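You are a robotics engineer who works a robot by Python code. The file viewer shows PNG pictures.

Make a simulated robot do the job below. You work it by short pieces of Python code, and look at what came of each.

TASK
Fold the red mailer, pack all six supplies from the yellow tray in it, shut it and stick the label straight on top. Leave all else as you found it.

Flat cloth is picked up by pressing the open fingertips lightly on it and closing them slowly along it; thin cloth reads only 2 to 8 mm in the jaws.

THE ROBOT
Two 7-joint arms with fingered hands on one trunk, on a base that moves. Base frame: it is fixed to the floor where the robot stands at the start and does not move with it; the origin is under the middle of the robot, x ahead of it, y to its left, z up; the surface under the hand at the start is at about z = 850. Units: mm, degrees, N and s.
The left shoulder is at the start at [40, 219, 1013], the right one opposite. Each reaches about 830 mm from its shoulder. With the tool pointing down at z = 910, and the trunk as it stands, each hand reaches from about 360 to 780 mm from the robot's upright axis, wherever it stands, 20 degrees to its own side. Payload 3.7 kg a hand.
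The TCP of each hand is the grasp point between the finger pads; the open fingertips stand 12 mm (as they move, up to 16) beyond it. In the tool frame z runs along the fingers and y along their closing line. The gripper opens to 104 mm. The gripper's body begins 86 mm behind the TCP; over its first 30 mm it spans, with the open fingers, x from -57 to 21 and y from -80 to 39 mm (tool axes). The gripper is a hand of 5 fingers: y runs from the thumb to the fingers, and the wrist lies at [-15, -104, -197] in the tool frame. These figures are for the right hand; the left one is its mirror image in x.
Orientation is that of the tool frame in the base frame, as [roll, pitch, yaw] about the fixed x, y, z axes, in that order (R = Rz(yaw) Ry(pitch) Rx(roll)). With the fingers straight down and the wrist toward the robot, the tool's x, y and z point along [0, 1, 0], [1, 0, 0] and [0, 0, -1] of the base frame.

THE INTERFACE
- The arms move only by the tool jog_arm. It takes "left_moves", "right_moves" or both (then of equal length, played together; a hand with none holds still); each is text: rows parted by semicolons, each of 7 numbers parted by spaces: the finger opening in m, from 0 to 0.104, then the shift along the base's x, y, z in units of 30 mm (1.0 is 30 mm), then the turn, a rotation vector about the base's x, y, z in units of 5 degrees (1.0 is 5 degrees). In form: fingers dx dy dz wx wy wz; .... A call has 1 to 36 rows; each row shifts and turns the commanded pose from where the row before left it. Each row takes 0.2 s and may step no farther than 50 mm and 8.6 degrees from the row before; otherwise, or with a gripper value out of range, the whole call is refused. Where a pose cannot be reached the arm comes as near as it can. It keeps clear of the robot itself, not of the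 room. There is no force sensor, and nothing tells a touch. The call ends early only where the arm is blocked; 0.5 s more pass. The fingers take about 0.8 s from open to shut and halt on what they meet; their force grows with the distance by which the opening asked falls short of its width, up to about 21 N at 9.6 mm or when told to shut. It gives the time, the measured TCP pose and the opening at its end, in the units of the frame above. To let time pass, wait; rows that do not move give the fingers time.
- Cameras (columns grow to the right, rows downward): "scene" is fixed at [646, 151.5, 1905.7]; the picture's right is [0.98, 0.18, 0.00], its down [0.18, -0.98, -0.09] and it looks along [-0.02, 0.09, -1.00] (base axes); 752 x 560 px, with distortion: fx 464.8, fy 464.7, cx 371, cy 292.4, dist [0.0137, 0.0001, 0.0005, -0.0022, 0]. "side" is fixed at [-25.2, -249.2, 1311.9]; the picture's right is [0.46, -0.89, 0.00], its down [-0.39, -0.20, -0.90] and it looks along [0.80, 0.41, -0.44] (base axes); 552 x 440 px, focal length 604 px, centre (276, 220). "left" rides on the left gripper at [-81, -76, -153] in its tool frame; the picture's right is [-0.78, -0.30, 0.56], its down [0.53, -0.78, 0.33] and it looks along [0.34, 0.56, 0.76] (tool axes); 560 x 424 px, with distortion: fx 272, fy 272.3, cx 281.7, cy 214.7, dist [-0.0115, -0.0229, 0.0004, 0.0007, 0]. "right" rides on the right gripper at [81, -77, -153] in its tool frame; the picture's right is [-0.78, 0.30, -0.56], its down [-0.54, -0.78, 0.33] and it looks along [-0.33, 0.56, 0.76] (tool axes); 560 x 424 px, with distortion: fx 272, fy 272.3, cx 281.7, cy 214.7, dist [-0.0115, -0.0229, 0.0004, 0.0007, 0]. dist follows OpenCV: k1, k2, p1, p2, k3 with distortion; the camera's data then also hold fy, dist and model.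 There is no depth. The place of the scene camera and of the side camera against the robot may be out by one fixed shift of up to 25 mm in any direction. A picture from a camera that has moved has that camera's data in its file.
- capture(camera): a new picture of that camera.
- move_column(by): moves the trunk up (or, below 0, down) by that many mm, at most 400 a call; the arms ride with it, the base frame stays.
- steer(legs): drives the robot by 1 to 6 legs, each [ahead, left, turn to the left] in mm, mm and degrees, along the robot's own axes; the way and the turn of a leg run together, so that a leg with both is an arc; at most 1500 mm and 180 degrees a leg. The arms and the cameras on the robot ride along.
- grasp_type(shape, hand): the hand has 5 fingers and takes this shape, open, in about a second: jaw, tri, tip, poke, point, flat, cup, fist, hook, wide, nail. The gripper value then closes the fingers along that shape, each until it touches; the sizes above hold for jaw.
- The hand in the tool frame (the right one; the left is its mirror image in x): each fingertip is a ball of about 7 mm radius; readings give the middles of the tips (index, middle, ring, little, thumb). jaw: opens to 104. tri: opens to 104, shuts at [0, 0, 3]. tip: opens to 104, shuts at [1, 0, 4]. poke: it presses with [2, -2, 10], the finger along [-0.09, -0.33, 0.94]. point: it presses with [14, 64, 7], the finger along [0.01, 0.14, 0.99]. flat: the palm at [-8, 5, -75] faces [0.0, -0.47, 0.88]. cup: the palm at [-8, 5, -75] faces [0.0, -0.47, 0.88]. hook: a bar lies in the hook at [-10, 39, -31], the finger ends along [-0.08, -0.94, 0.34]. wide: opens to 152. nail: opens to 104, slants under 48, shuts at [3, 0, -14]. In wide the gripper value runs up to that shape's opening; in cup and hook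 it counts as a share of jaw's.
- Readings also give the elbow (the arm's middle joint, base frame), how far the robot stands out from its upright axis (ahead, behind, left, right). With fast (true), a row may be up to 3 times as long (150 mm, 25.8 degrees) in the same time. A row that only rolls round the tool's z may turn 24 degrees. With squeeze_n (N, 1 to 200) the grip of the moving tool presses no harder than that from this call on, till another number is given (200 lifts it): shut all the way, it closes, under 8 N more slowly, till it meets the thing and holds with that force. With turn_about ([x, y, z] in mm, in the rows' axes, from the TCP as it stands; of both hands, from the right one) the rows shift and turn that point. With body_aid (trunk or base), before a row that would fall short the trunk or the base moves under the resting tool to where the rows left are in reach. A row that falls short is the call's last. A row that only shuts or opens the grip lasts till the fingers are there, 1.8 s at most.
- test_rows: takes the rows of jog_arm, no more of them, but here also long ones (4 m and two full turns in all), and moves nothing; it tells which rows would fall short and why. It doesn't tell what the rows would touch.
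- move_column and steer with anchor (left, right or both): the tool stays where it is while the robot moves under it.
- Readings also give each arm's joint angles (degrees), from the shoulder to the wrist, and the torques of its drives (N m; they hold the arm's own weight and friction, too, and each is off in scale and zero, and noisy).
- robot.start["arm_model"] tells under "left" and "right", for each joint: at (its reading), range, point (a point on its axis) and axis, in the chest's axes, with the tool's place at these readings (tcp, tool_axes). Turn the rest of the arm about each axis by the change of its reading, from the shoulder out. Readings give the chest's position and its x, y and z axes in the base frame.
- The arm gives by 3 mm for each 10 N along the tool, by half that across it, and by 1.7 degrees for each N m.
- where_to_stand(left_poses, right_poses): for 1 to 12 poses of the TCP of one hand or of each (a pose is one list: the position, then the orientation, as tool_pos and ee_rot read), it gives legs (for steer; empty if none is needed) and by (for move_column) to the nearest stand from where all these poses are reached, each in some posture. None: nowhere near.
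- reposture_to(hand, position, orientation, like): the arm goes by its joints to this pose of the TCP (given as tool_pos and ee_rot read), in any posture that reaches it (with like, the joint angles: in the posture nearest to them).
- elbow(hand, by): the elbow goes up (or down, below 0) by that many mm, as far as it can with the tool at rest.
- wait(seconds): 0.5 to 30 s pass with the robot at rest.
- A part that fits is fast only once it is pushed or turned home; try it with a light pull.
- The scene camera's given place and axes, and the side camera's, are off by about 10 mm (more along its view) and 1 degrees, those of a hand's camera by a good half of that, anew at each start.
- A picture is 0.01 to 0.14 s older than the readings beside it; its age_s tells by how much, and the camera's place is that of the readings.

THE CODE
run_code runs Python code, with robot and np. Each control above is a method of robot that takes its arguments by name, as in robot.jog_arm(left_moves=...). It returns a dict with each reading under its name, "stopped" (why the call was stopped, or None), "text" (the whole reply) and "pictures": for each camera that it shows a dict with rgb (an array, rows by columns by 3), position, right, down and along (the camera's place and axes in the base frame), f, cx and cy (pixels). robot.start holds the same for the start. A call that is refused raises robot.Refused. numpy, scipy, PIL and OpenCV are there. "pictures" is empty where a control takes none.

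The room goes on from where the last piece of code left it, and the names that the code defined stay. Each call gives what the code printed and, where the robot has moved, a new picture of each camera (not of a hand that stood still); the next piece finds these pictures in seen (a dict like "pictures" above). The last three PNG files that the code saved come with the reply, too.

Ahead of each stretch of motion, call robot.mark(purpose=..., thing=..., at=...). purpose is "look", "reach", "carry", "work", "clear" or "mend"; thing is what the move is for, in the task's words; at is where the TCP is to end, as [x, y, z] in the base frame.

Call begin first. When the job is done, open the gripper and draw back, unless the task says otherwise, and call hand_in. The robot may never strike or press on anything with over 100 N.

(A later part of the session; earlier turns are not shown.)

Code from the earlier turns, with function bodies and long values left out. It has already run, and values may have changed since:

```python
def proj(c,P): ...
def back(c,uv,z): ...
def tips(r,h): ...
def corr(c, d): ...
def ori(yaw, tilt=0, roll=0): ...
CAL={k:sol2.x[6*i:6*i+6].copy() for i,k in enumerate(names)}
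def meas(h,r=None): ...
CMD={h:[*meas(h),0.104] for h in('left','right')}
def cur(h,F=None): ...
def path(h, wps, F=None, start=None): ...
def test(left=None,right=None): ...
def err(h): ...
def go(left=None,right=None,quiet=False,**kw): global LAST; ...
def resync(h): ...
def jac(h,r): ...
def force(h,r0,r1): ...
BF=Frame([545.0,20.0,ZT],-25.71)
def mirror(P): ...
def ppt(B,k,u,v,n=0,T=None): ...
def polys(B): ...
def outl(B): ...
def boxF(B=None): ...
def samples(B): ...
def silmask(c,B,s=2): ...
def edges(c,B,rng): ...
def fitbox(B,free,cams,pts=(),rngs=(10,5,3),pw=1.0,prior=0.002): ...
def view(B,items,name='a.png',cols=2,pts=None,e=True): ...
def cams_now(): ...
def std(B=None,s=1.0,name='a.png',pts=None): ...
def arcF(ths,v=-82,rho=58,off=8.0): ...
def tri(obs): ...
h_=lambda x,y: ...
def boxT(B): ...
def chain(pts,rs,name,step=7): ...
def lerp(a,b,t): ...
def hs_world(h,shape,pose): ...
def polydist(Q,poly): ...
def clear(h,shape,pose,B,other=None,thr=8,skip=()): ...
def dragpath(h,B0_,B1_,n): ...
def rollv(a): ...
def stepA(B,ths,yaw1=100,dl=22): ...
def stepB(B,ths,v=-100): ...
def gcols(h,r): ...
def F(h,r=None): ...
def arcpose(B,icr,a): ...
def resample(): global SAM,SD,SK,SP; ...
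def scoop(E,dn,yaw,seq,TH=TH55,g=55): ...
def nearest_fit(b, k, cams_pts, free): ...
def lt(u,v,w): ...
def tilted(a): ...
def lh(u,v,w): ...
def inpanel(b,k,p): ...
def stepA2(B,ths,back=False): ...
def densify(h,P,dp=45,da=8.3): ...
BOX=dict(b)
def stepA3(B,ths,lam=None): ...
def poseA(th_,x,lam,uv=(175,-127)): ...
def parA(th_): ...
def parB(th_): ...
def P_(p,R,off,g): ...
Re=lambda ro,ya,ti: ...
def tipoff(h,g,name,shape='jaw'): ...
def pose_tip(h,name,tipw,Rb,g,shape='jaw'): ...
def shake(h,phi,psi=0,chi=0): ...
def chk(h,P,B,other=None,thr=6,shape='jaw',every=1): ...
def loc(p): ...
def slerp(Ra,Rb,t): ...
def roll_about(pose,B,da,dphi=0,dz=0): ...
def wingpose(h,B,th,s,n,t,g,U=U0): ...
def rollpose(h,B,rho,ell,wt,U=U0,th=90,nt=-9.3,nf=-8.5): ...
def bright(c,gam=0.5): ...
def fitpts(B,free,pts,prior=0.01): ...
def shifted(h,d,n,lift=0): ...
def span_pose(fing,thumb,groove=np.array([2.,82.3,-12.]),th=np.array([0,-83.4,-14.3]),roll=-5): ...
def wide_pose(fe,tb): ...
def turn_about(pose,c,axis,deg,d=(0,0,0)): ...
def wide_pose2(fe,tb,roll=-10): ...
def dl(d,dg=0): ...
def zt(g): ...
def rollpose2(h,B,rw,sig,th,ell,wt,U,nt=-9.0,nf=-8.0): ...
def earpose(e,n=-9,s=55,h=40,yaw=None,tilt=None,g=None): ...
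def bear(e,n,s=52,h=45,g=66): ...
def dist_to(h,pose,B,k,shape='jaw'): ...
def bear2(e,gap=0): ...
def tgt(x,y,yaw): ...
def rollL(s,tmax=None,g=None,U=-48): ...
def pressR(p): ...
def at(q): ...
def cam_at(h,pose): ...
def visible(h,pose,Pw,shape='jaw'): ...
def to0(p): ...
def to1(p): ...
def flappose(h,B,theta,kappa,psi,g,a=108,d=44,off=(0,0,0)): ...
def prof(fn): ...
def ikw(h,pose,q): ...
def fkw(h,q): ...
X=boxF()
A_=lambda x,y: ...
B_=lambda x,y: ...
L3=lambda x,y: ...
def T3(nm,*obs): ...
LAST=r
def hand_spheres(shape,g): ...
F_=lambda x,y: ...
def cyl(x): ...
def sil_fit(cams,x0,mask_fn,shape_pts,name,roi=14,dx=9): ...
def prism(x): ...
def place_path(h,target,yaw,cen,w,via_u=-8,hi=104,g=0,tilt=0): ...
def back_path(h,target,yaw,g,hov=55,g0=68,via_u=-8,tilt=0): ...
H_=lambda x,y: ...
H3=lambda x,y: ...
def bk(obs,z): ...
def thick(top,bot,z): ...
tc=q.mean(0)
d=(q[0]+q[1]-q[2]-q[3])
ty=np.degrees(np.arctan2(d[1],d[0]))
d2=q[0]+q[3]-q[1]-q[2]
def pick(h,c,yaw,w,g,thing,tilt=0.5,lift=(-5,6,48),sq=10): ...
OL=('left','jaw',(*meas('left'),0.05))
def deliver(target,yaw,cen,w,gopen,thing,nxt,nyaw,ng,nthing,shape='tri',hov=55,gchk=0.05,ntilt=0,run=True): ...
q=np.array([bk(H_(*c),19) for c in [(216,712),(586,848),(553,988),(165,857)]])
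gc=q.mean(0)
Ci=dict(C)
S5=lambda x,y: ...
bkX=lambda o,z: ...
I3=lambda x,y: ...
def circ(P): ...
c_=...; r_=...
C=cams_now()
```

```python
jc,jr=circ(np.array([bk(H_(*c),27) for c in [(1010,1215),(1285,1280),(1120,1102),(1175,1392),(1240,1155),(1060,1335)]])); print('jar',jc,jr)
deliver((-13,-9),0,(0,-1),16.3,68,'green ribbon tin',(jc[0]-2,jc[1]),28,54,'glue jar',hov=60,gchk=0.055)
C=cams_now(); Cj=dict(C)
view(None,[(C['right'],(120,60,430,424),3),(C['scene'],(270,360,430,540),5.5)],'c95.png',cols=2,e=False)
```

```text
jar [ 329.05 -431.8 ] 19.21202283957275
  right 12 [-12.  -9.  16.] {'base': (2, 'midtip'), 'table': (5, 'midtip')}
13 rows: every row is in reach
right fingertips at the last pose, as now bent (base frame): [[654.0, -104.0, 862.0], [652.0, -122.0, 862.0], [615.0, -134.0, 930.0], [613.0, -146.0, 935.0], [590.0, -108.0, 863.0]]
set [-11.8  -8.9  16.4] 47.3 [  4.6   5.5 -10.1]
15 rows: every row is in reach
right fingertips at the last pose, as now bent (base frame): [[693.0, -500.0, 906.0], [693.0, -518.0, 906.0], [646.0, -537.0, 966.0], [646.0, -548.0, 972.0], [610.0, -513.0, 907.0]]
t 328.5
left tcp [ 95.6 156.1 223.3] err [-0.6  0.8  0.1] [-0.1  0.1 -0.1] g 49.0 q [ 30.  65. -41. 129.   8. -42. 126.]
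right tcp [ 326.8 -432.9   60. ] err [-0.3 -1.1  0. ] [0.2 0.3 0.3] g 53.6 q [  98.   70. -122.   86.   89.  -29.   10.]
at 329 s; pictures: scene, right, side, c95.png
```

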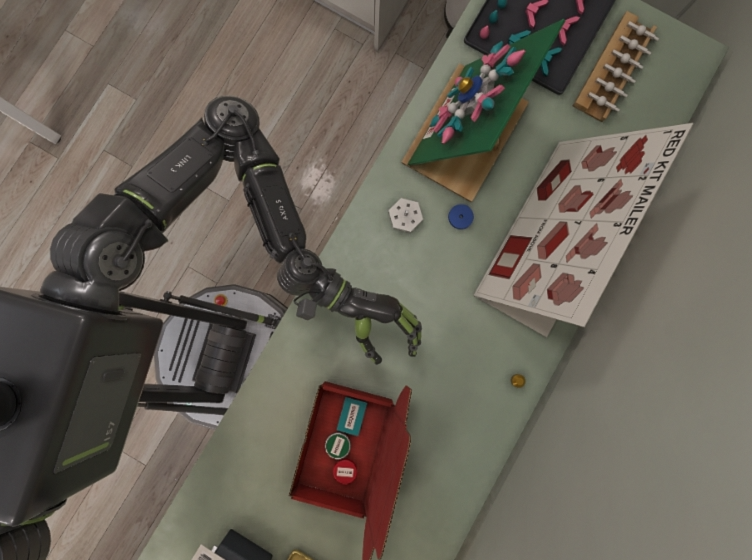

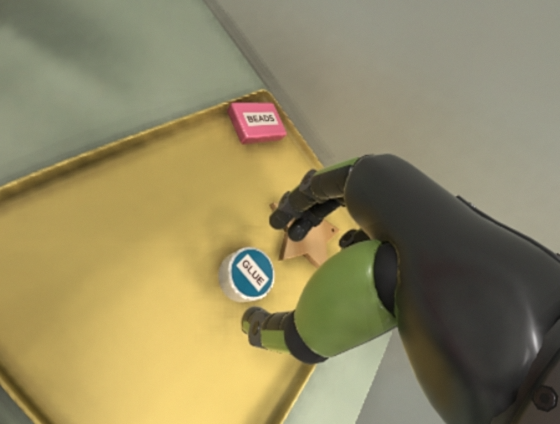

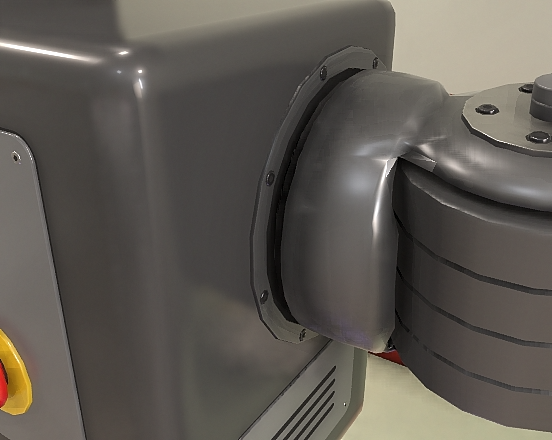

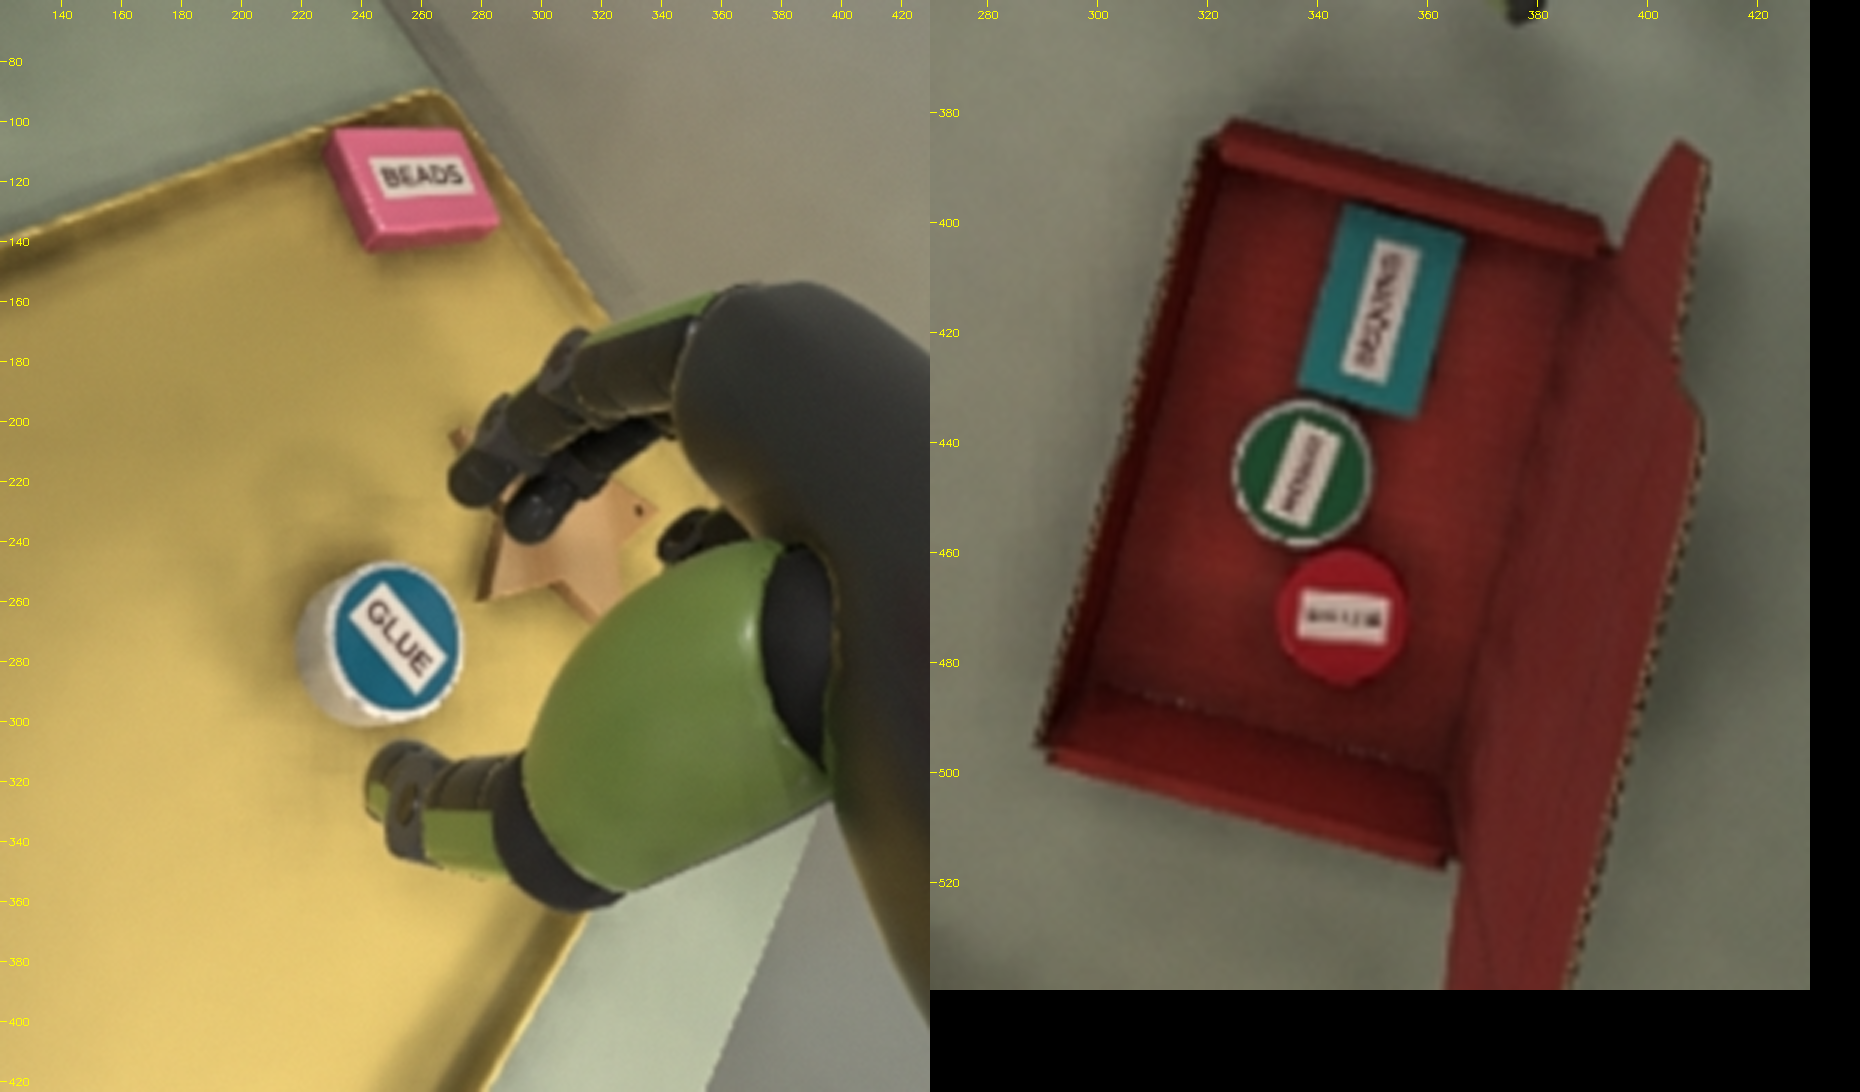

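```python
J3=lambda x,y:(Cj['right'],np.array([120+(x+.5)/3-.5,60+(y+.5)/3-.5]))
jc,jr=circ(np.array([bk(J3(*c),27) for c in [(326,635),(465,645),(390,561),(400,723),(445,585),(348,695)]])); print('jar',jc,jr)
print('jar h',thick(J3(330,660),J3(297,672),27))
print('pink',np.array([bk(J3(*c),18)[:2] for c in [(460,128),(500,222),(380,238),(335,128)]]).round(1).tolist())
print('star',[bk(J3(*c),13)[:2].round(1).tolist() for c in [(658,510),(492,597),(562,580),(455,425)]])
print('rim',[bk(J3(*c),12)[:2].round(1).tolist() for c in [(430,89),(300,130),(475,128),(605,310)]])
pick('right',(jc[0]-1.8,jc[1]),28,19.5,54,'glue jar')
C=cams_now()
view(None,[(C['right'],(120,90,430,424),3)],'c96.png',cols=1,e=False)
```

```text
jar [ 330.43 -434.47] 19.596435991171568
jar h 20.3
pink [[466.1, -306.6], [457.2, -343.7], [404.9, -334.8], [413.8, -296.6]]
star [[452.6, -459.8], [370.7, -444.6], [396.9, -455.0], [394.0, -396.2]]
rim [[471.0, -286.3], [406.2, -291.3], [481.0, -305.0], [489.2, -388.4]]
down [ 329.3 -434.7   19.2] [[354.8, -410.6, 15.8], [363.3, -426.9, 15.3], [298.2, -451.8, 15.8]] [  9.6   1.  -11.1]
shut 33.3 [[344.7, -416.1, 15.4], [354.5, -431.3, 15.0], [307.1, -447.1, 15.7]] [ 11.8   0.9 -11.8]
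up 32.5 [[9.7, 22.5, 3.5], [-8.7, 24.1, 3.9], [-26.1, -5.0, -65.4], [-36.9, -5.5, -69.6], [-0.1, -25.1, 3.1]] [-0.1 -1.4 -0.3]
at 332 s; pictures: scene, right, side, c96.png
```

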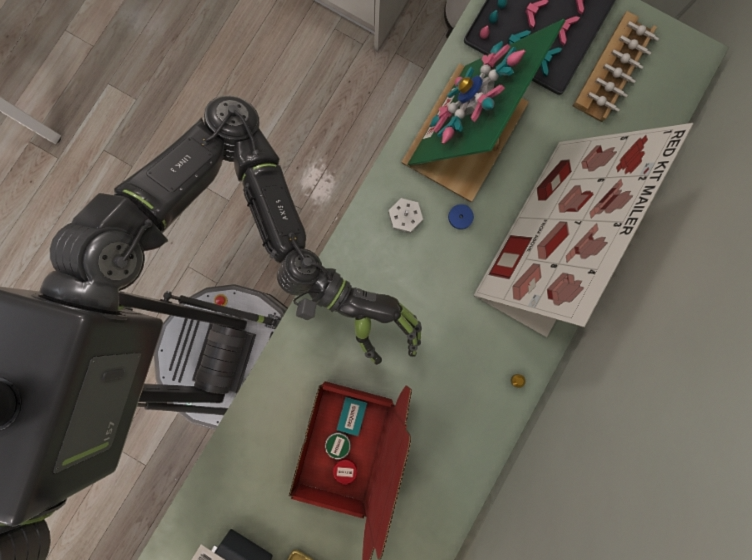

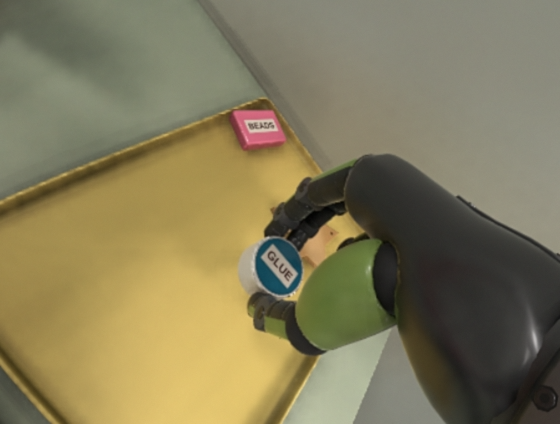

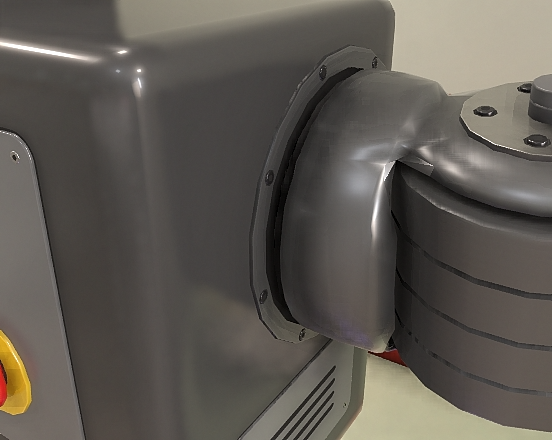

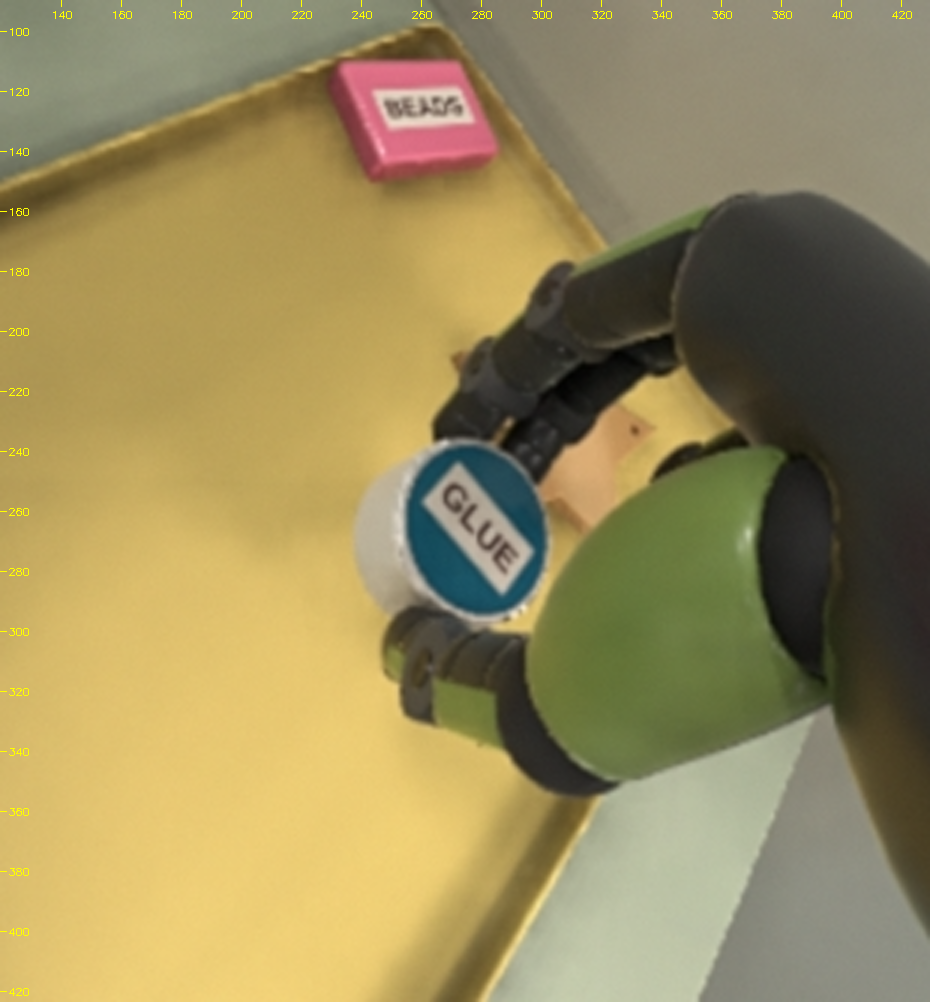

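```python
deliver((15,-57),30,(0,-0.5),32.3,52,'glue jar',(429,-321),-13,62,'pink beads box',hov=50,gchk=0.04)
C=cams_now(); Ck=dict(C)
view(None,[(C['right'],(150,120,400,380),3.8),(C['scene'],(270,360,430,540),5.5)],'c97.png',cols=2,e=False)
```

```text
right 12 [ 15. -57.  38.] {'bw': (6, 'mid1'), 'lid': (6, 'mid1')}
  right 13 [ 15. -57.  32.] {'bw': (4, 'mid1'), 'lid': (5, 'mid1')}
14 rows: every row is in reach
right fingertips at the last pose, as now bent (base frame): [[663.0, -143.0, 878.0], [672.0, -159.0, 878.0], [653.0, -186.0, 947.0], [658.0, -197.0, 952.0], [624.0, -172.0, 879.0]]
set [ 15.4 -56.3  33.6] 32.5 [ 5.7  4.2 -9.5]
14 rows: every row is in reach
right fingertips at the last pose, as now bent (base frame): [[823.0, -469.0, 896.0], [814.0, -483.0, 896.0], [771.0, -471.0, 957.0], [763.0, -479.0, 962.0], [765.0, -435.0, 897.0]]
t 341.6
left tcp [ 96.5 155.1 222.9] err [ 0.2 -0.2 -0.3] [-0.1 -0.1  0.1] g 49.0 q [ 30.  66. -41. 129.   9. -43. 125.]
right tcp [ 430.3 -321.6   49.3] err [ 1.3 -0.6 -0.7] [ 0.4 -0.1  0.3] g 61.0 q [  88.   38. -113.   59.   64.  -50.   72.]
at 342 s; pictures: scene, right, side, c97.png
```

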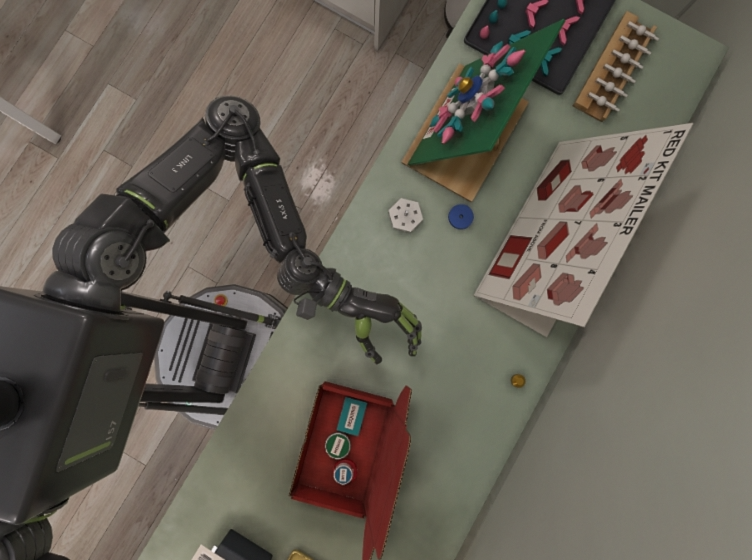

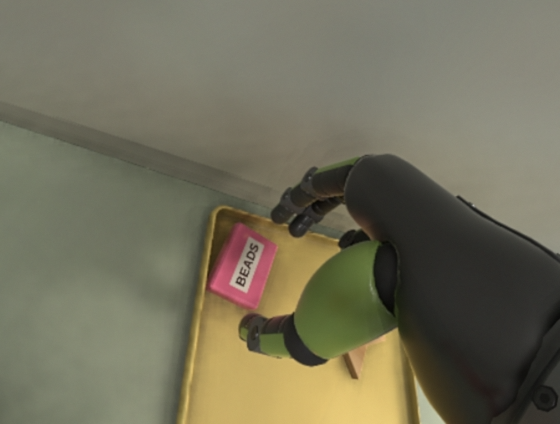

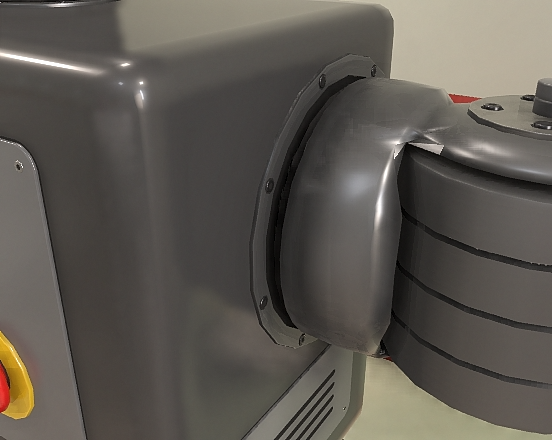

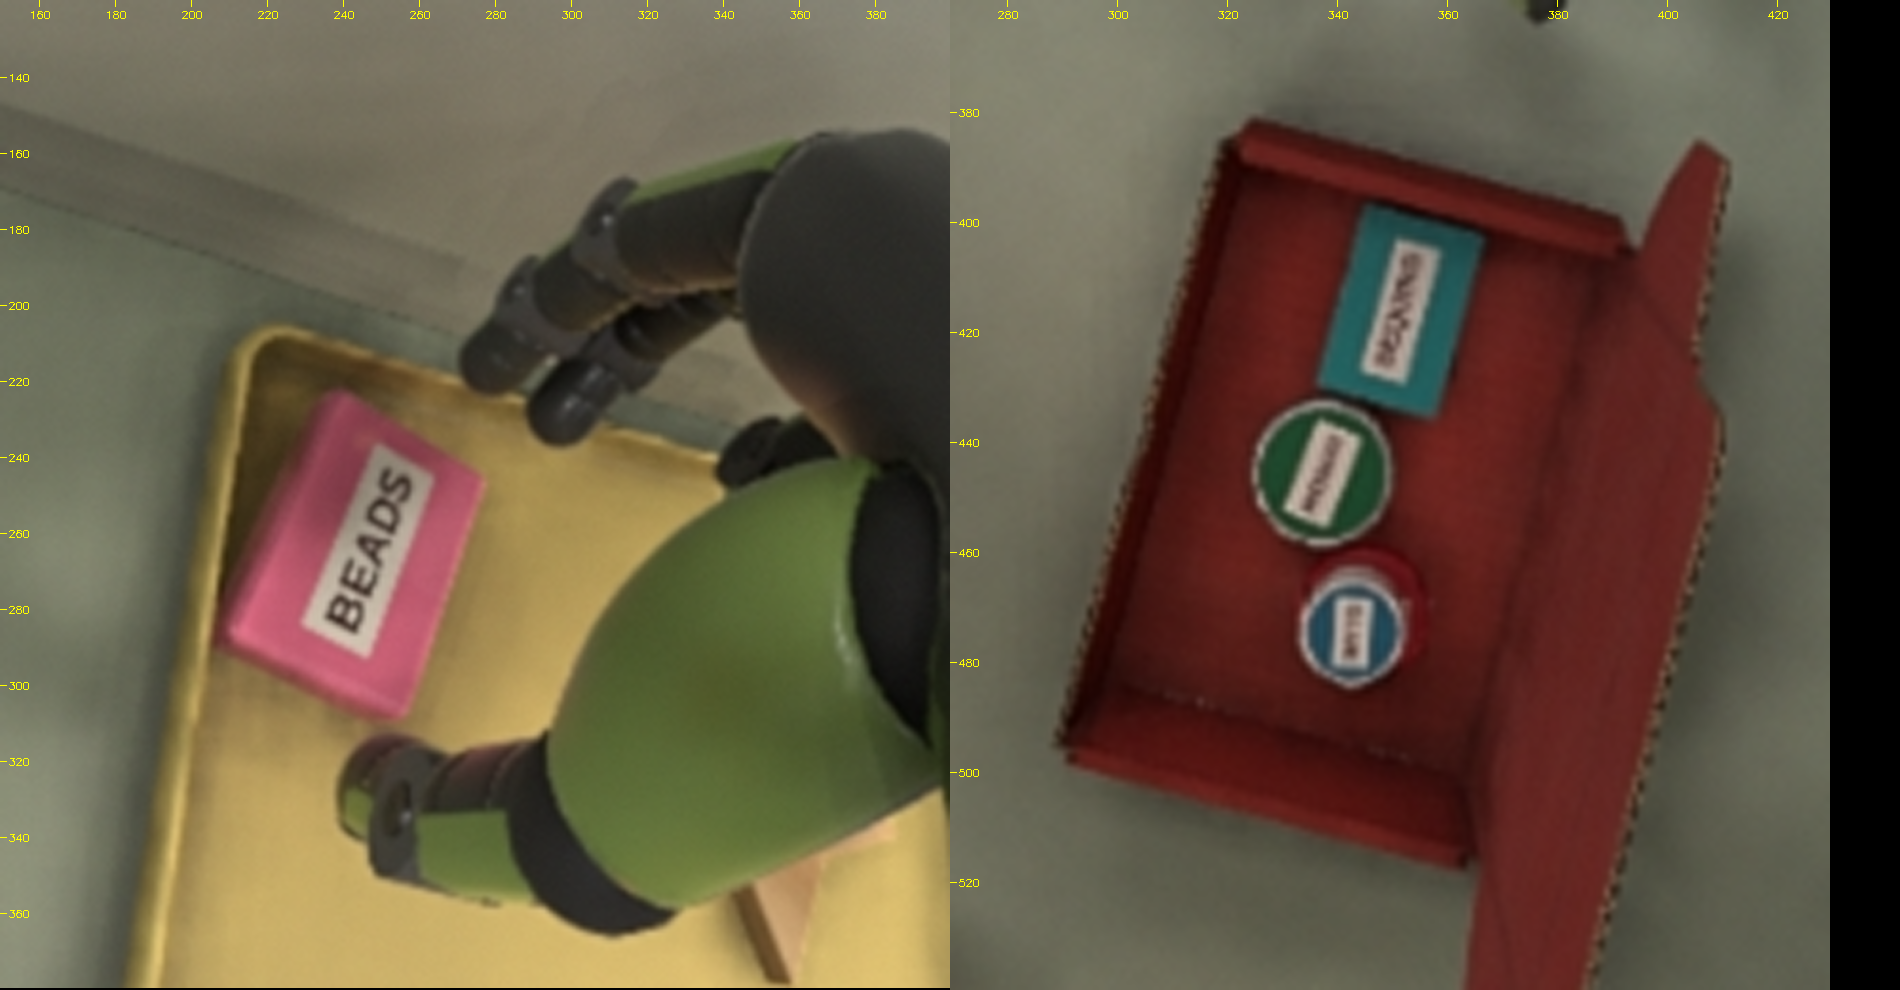

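```python
K4=lambda x,y:(Ck['right'],np.array([150+(x+.5)/3.8-.5,120+(y+.5)/3.8-.5]))
for z in (17,19): print('pink',z,np.array([bk(K4(*c),z)[:2] for c in [(340,388),(489,478),(408,714),(226,632)]]).round(1).tolist())
print('rim in',[bk(K4(*c),12)[:2].round(1).tolist() for c in [(350,350),(455,385),(690,462)]],'floor edge',[bk(K4(*c),4.5)[:2].round(1).tolist() for c in [(400,392),(480,420),(680,485)]])
print('tips',BF.l(tips(LAST,'right'))[[0,1,4]].round(1).tolist())
print('tips px',proj(Ck['right'],tips(LAST,'right')[[0,1,4]]).round(1).tolist(),K4(491,363)[1],K4(558,415)[1])
print('wall',[bk(K4(*c),0)[:2].round(1).tolist() for c in [(0,183),(440,335)]])
```

```text
pink 17 [[466.8, -305.2], [459.5, -342.6], [408.7, -332.2], [415.1, -294.3]]
pink 19 [[465.8, -304.4], [458.6, -341.4], [408.4, -331.1], [414.7, -293.6]]
rim in [[478.4, -307.5], [480.1, -333.6], [485.3, -404.4]] floor edge [[477.3, -324.1], [478.2, -345.5], [482.1, -408.1]]
tips [[468.9, -320.3, 44.4], [465.7, -338.2, 45.1], [392.5, -312.5, 46.2]]
tips px [[275.3, 214.6], [295.5, 226.7], [247.8, 326.9]] [278.84 215.16] [296.47 228.84]
wall [[490.0, -234.3], [497.9, -333.8]]
at 342 s; pictures: none, as the robot has not moved
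```

```python
pick('right',(429.5,-322.3),-13,17,62,'pink beads box',lift=(-22,4,44))
C=cams_now(); Cl=dict(C)
view(None,[(C['right'],(120,90,430,424),3)],'c98.png',cols=1,e=False)
```

```text
down [ 430.  -323.8   16.7] [[468.6, -322.6, 12.1], [465.4, -340.5, 13.0], [392.1, -314.8, 13.2]] [ 18.8   3.1 -15.8]
shut 52.6 [[462.4, -322.0, 13.6], [460.5, -338.5, 12.9], [395.2, -315.5, 13.8]] [ 13.1   2.  -12.3]
up 49.7 [[8.1, 31.0, 3.5], [-8.7, 32.6, 4.1], [-24.9, -7.2, -63.1], [-36.0, -7.2, -68.6], [-0.3, -33.4, 2.8]] [0.7 0.5 0.4]
at 344 s; pictures: scene, right, side, c98.png
```

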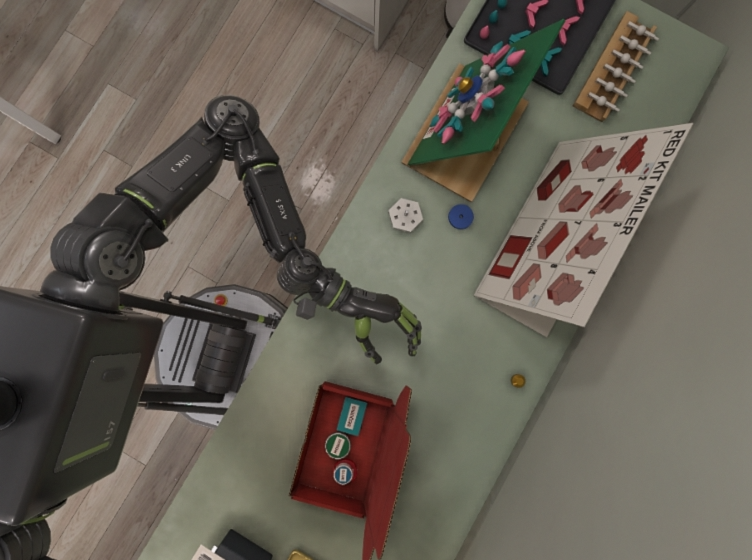

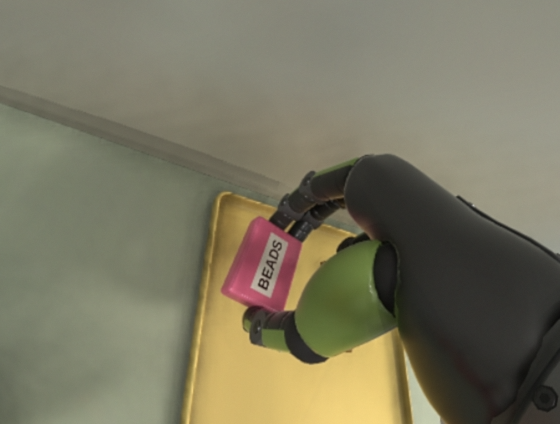

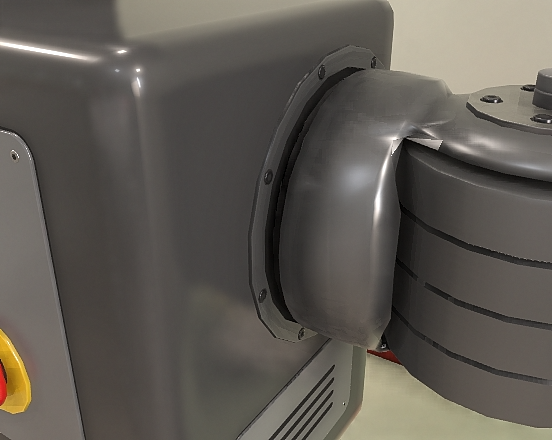

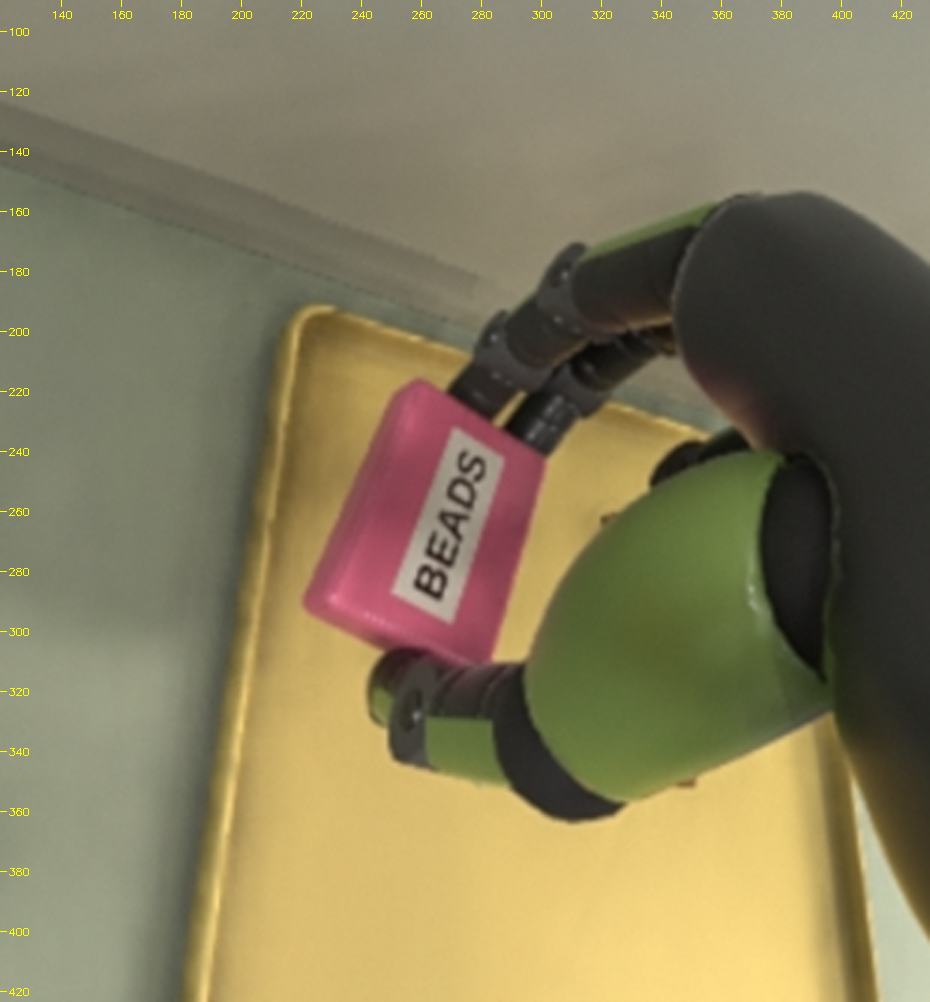

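```python
deliver((2,73),0,(5,-1),28.2,66,'pink beads box',(416,-427),-10.5,74,'wooden star',hov=50,gchk=0.052)
C=cams_now(); Cm=dict(C)
view(None,[(C['right'],(150,120,400,380),3.8),(C['scene'],(270,360,430,540),5.5)],'c99.png',cols=2,e=False)
```

```text
17 rows: every row is in reach
right fingertips at the last pose, as now bent (base frame): [[677.0, -30.0, 874.0], [676.0, -48.0, 874.0], [636.0, -61.0, 941.0], [635.0, -72.0, 947.0], [611.0, -33.0, 875.0]]
set [ 2.7 67.3 28.2] 49.1 [ 3.3  5.5 -9. ]
17 rows: every row is in reach
right fingertips at the last pose, as now bent (base frame): [[772.0, -563.0, 896.0], [763.0, -577.0, 896.0], [714.0, -562.0, 958.0], [707.0, -571.0, 963.0], [702.0, -522.0, 897.0]]
t 354.1
left tcp [ 95.7 154.8 222.6] err [-0.5 -0.5 -0.6] [-0.1 -0.1  0.1] g 49.0 q [ 29.  65. -41. 129.   7. -42. 126.]
right tcp [ 418.1 -430.9   49.2] err [ 2.1 -3.9 -0.8] [0.4 0.1 0. ] g 73.2 q [  88.   53. -113.   66.   64.  -43.   62.]
at 354 s; pictures: scene, right, side, c99.png
```

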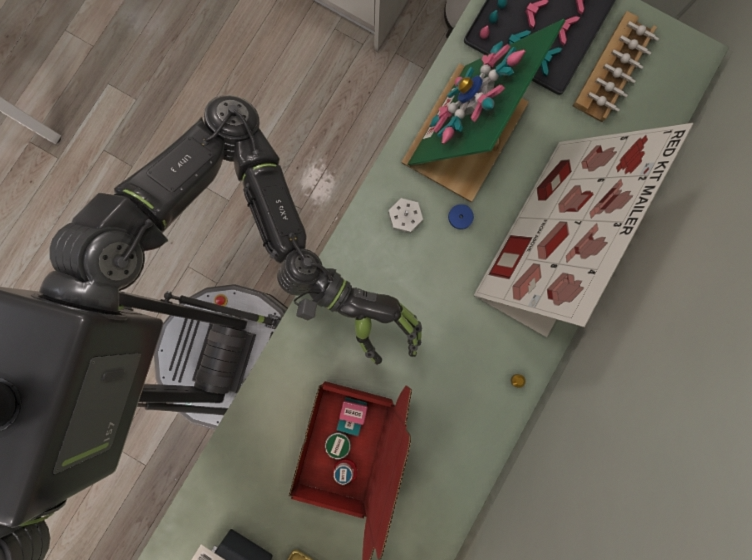

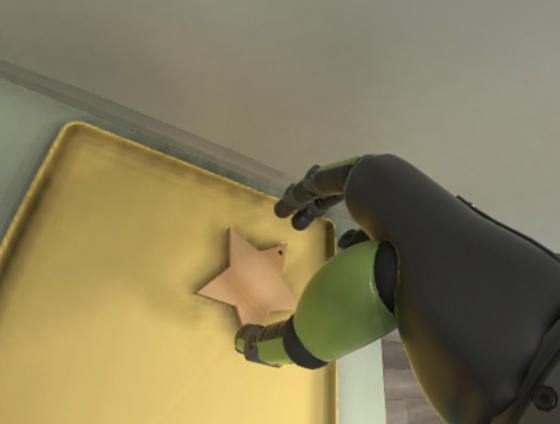

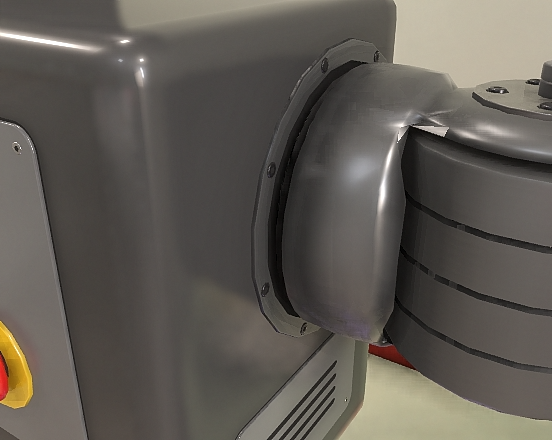

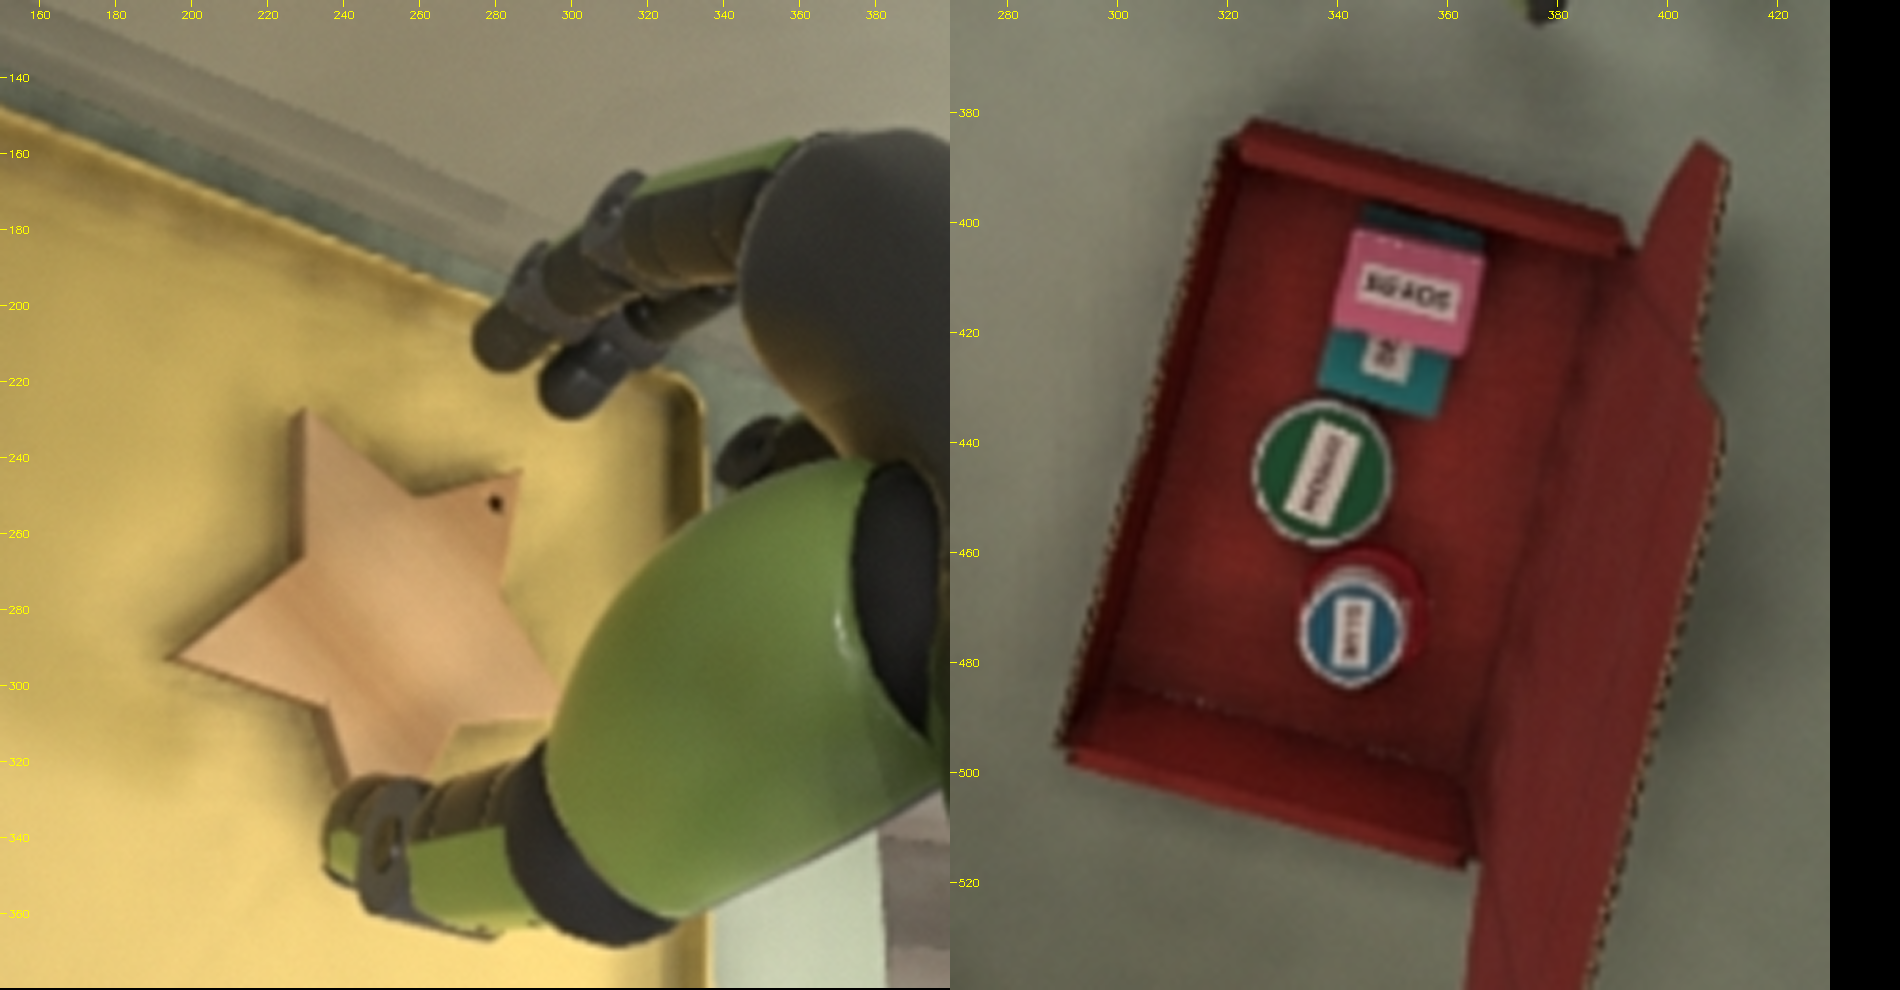

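```python
r=robot.capture(camera='right'); print([k for k in r.keys()][:6]); 
if 'right_tool_pos' in r: print(BF.l(r['right_tool_pos']).round(1),cur('right')[0])
cm=corr(r['pictures']['right'],CAL['right'])
M4=lambda x,y:(cm,np.array([150+(x+.5)/3.8-.5,120+(y+.5)/3.8-.5]))
Tp=np.array([bk(M4(*c),12)[:2] for c in [(307,406),(523,468),(176,655)]]); Np=np.array([bk(M4(*c),12)[:2] for c in [(418,496),(500,590),(458,725),(329,705),(305,557)]])
print(Tp.round(1).tolist(),Np.round(1).tolist(),Np.mean(0))
sc_=Np.mean(0); bN=[n+7.8*(n-sc_)/np.linalg.norm(n-sc_) for n in Np]; ax=bN[0]-bN[3]; print('axis',np.degrees(np.arctan2(ax[1],ax[0])),np.linalg.norm(ax),(bN[0]+bN[3])/2)
```

```text
['stopped', 'text', 'taken', 'pictures']
[[448.9, -407.5], [455.2, -460.2], [395.9, -396.9]] [[439.6, -435.9], [426.5, -459.4], [397.7, -454.8], [394.8, -426.9], [419.6, -415.2]] [ 415.63 -438.43]
axis -11.363503044747318 60.58679630457508 [ 417.65 -429.11]
at 354 s; pictures: none, as the robot has not moved
```

```python
pick('right',(417,-427),-11,15.0,74,'wooden star',tilt=0.8,lift=(-16,6,44))
C=cams_now(); Cn=dict(C)
view(None,[(C['right'],(120,90,430,424),3)],'c100.png',cols=1,e=False)
```

```text
down [ 417.4 -427.6   16.4] [[461.7, -426.2, 12.8], [459.2, -445.5, 13.0], [373.4, -418.4, 12.8]] [ 15.3  -0.2 -13.3]
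shut 45.9 [[447.4, -423.4, 13.6], [444.1, -441.7, 12.5], [385.7, -420.6, 13.5]] [ 13.5  -0.3 -12.3]
up 24.1 [[8.3, 17.5, 3.5], [-8.7, 16.7, 3.0], [-25.0, -6.4, -59.2], [-36.6, -7.4, -64.8], [0.0, -15.8, 2.4]] [ 0.1 -1.9  0.5]
at 359 s; pictures: scene, right, side, c100.png
```

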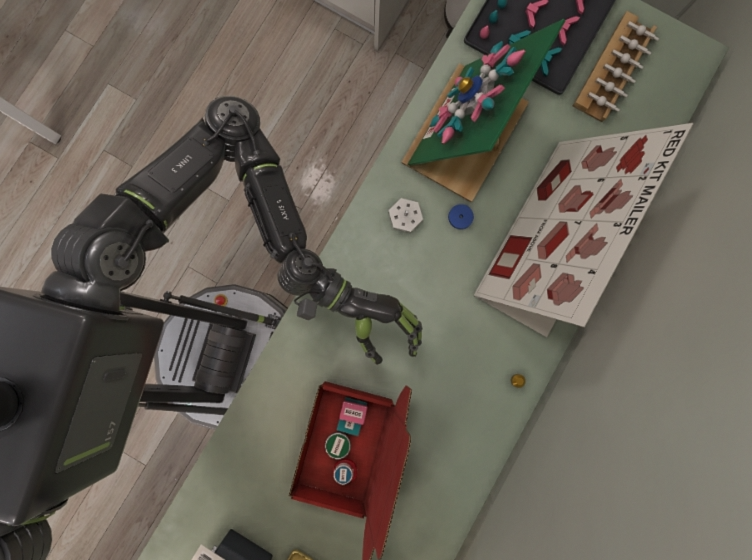

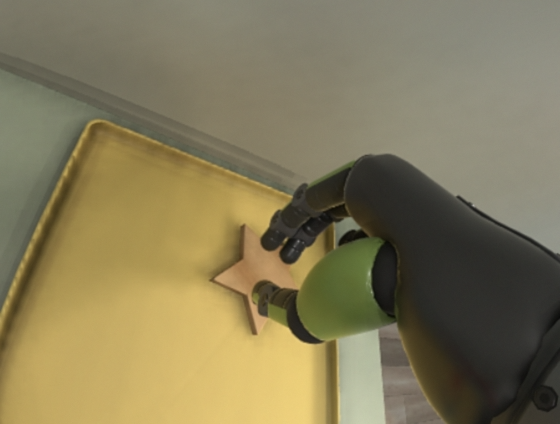

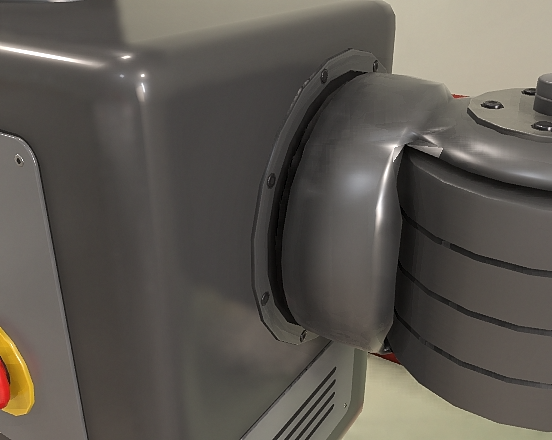

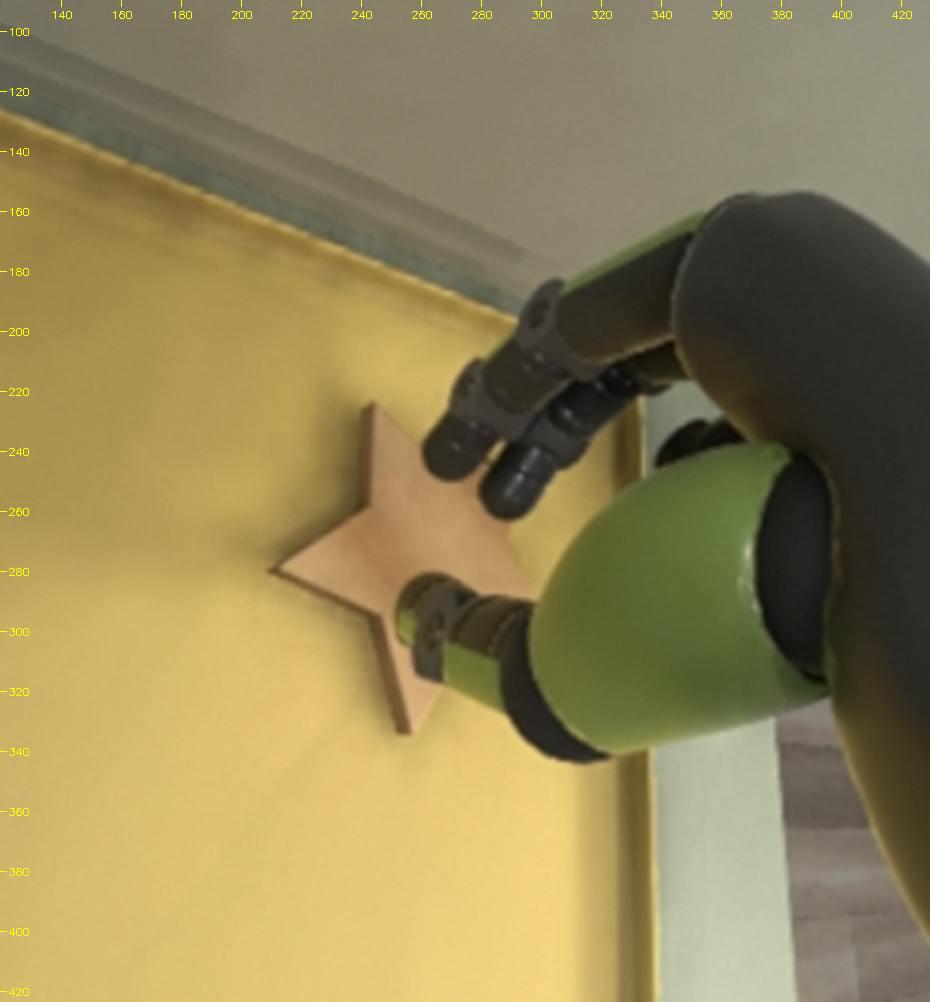

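```python
C=cams_now()
print(C.keys())
import inspect
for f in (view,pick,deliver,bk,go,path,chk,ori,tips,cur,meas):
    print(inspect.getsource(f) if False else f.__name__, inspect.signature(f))
view(None,[(C['right'],(0,0,560,424),2),(C['scene'],(376,100,752,460),2)],'c101.png',2)
print(meas('right',BF))
print(tips(LAST,'right'))
```

```text
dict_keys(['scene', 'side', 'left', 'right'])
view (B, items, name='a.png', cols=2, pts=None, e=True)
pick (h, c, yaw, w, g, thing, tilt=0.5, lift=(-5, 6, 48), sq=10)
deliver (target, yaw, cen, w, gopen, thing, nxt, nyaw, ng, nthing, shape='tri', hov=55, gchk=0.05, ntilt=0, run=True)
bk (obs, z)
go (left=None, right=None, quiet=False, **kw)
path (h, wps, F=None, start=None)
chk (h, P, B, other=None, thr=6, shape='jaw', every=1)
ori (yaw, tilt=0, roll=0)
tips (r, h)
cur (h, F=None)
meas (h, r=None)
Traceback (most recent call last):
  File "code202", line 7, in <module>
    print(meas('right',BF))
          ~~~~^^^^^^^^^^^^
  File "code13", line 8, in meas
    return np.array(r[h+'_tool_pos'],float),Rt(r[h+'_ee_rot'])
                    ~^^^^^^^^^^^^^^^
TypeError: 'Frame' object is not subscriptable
at 359 s; pictures: none, as the robot has not moved
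```

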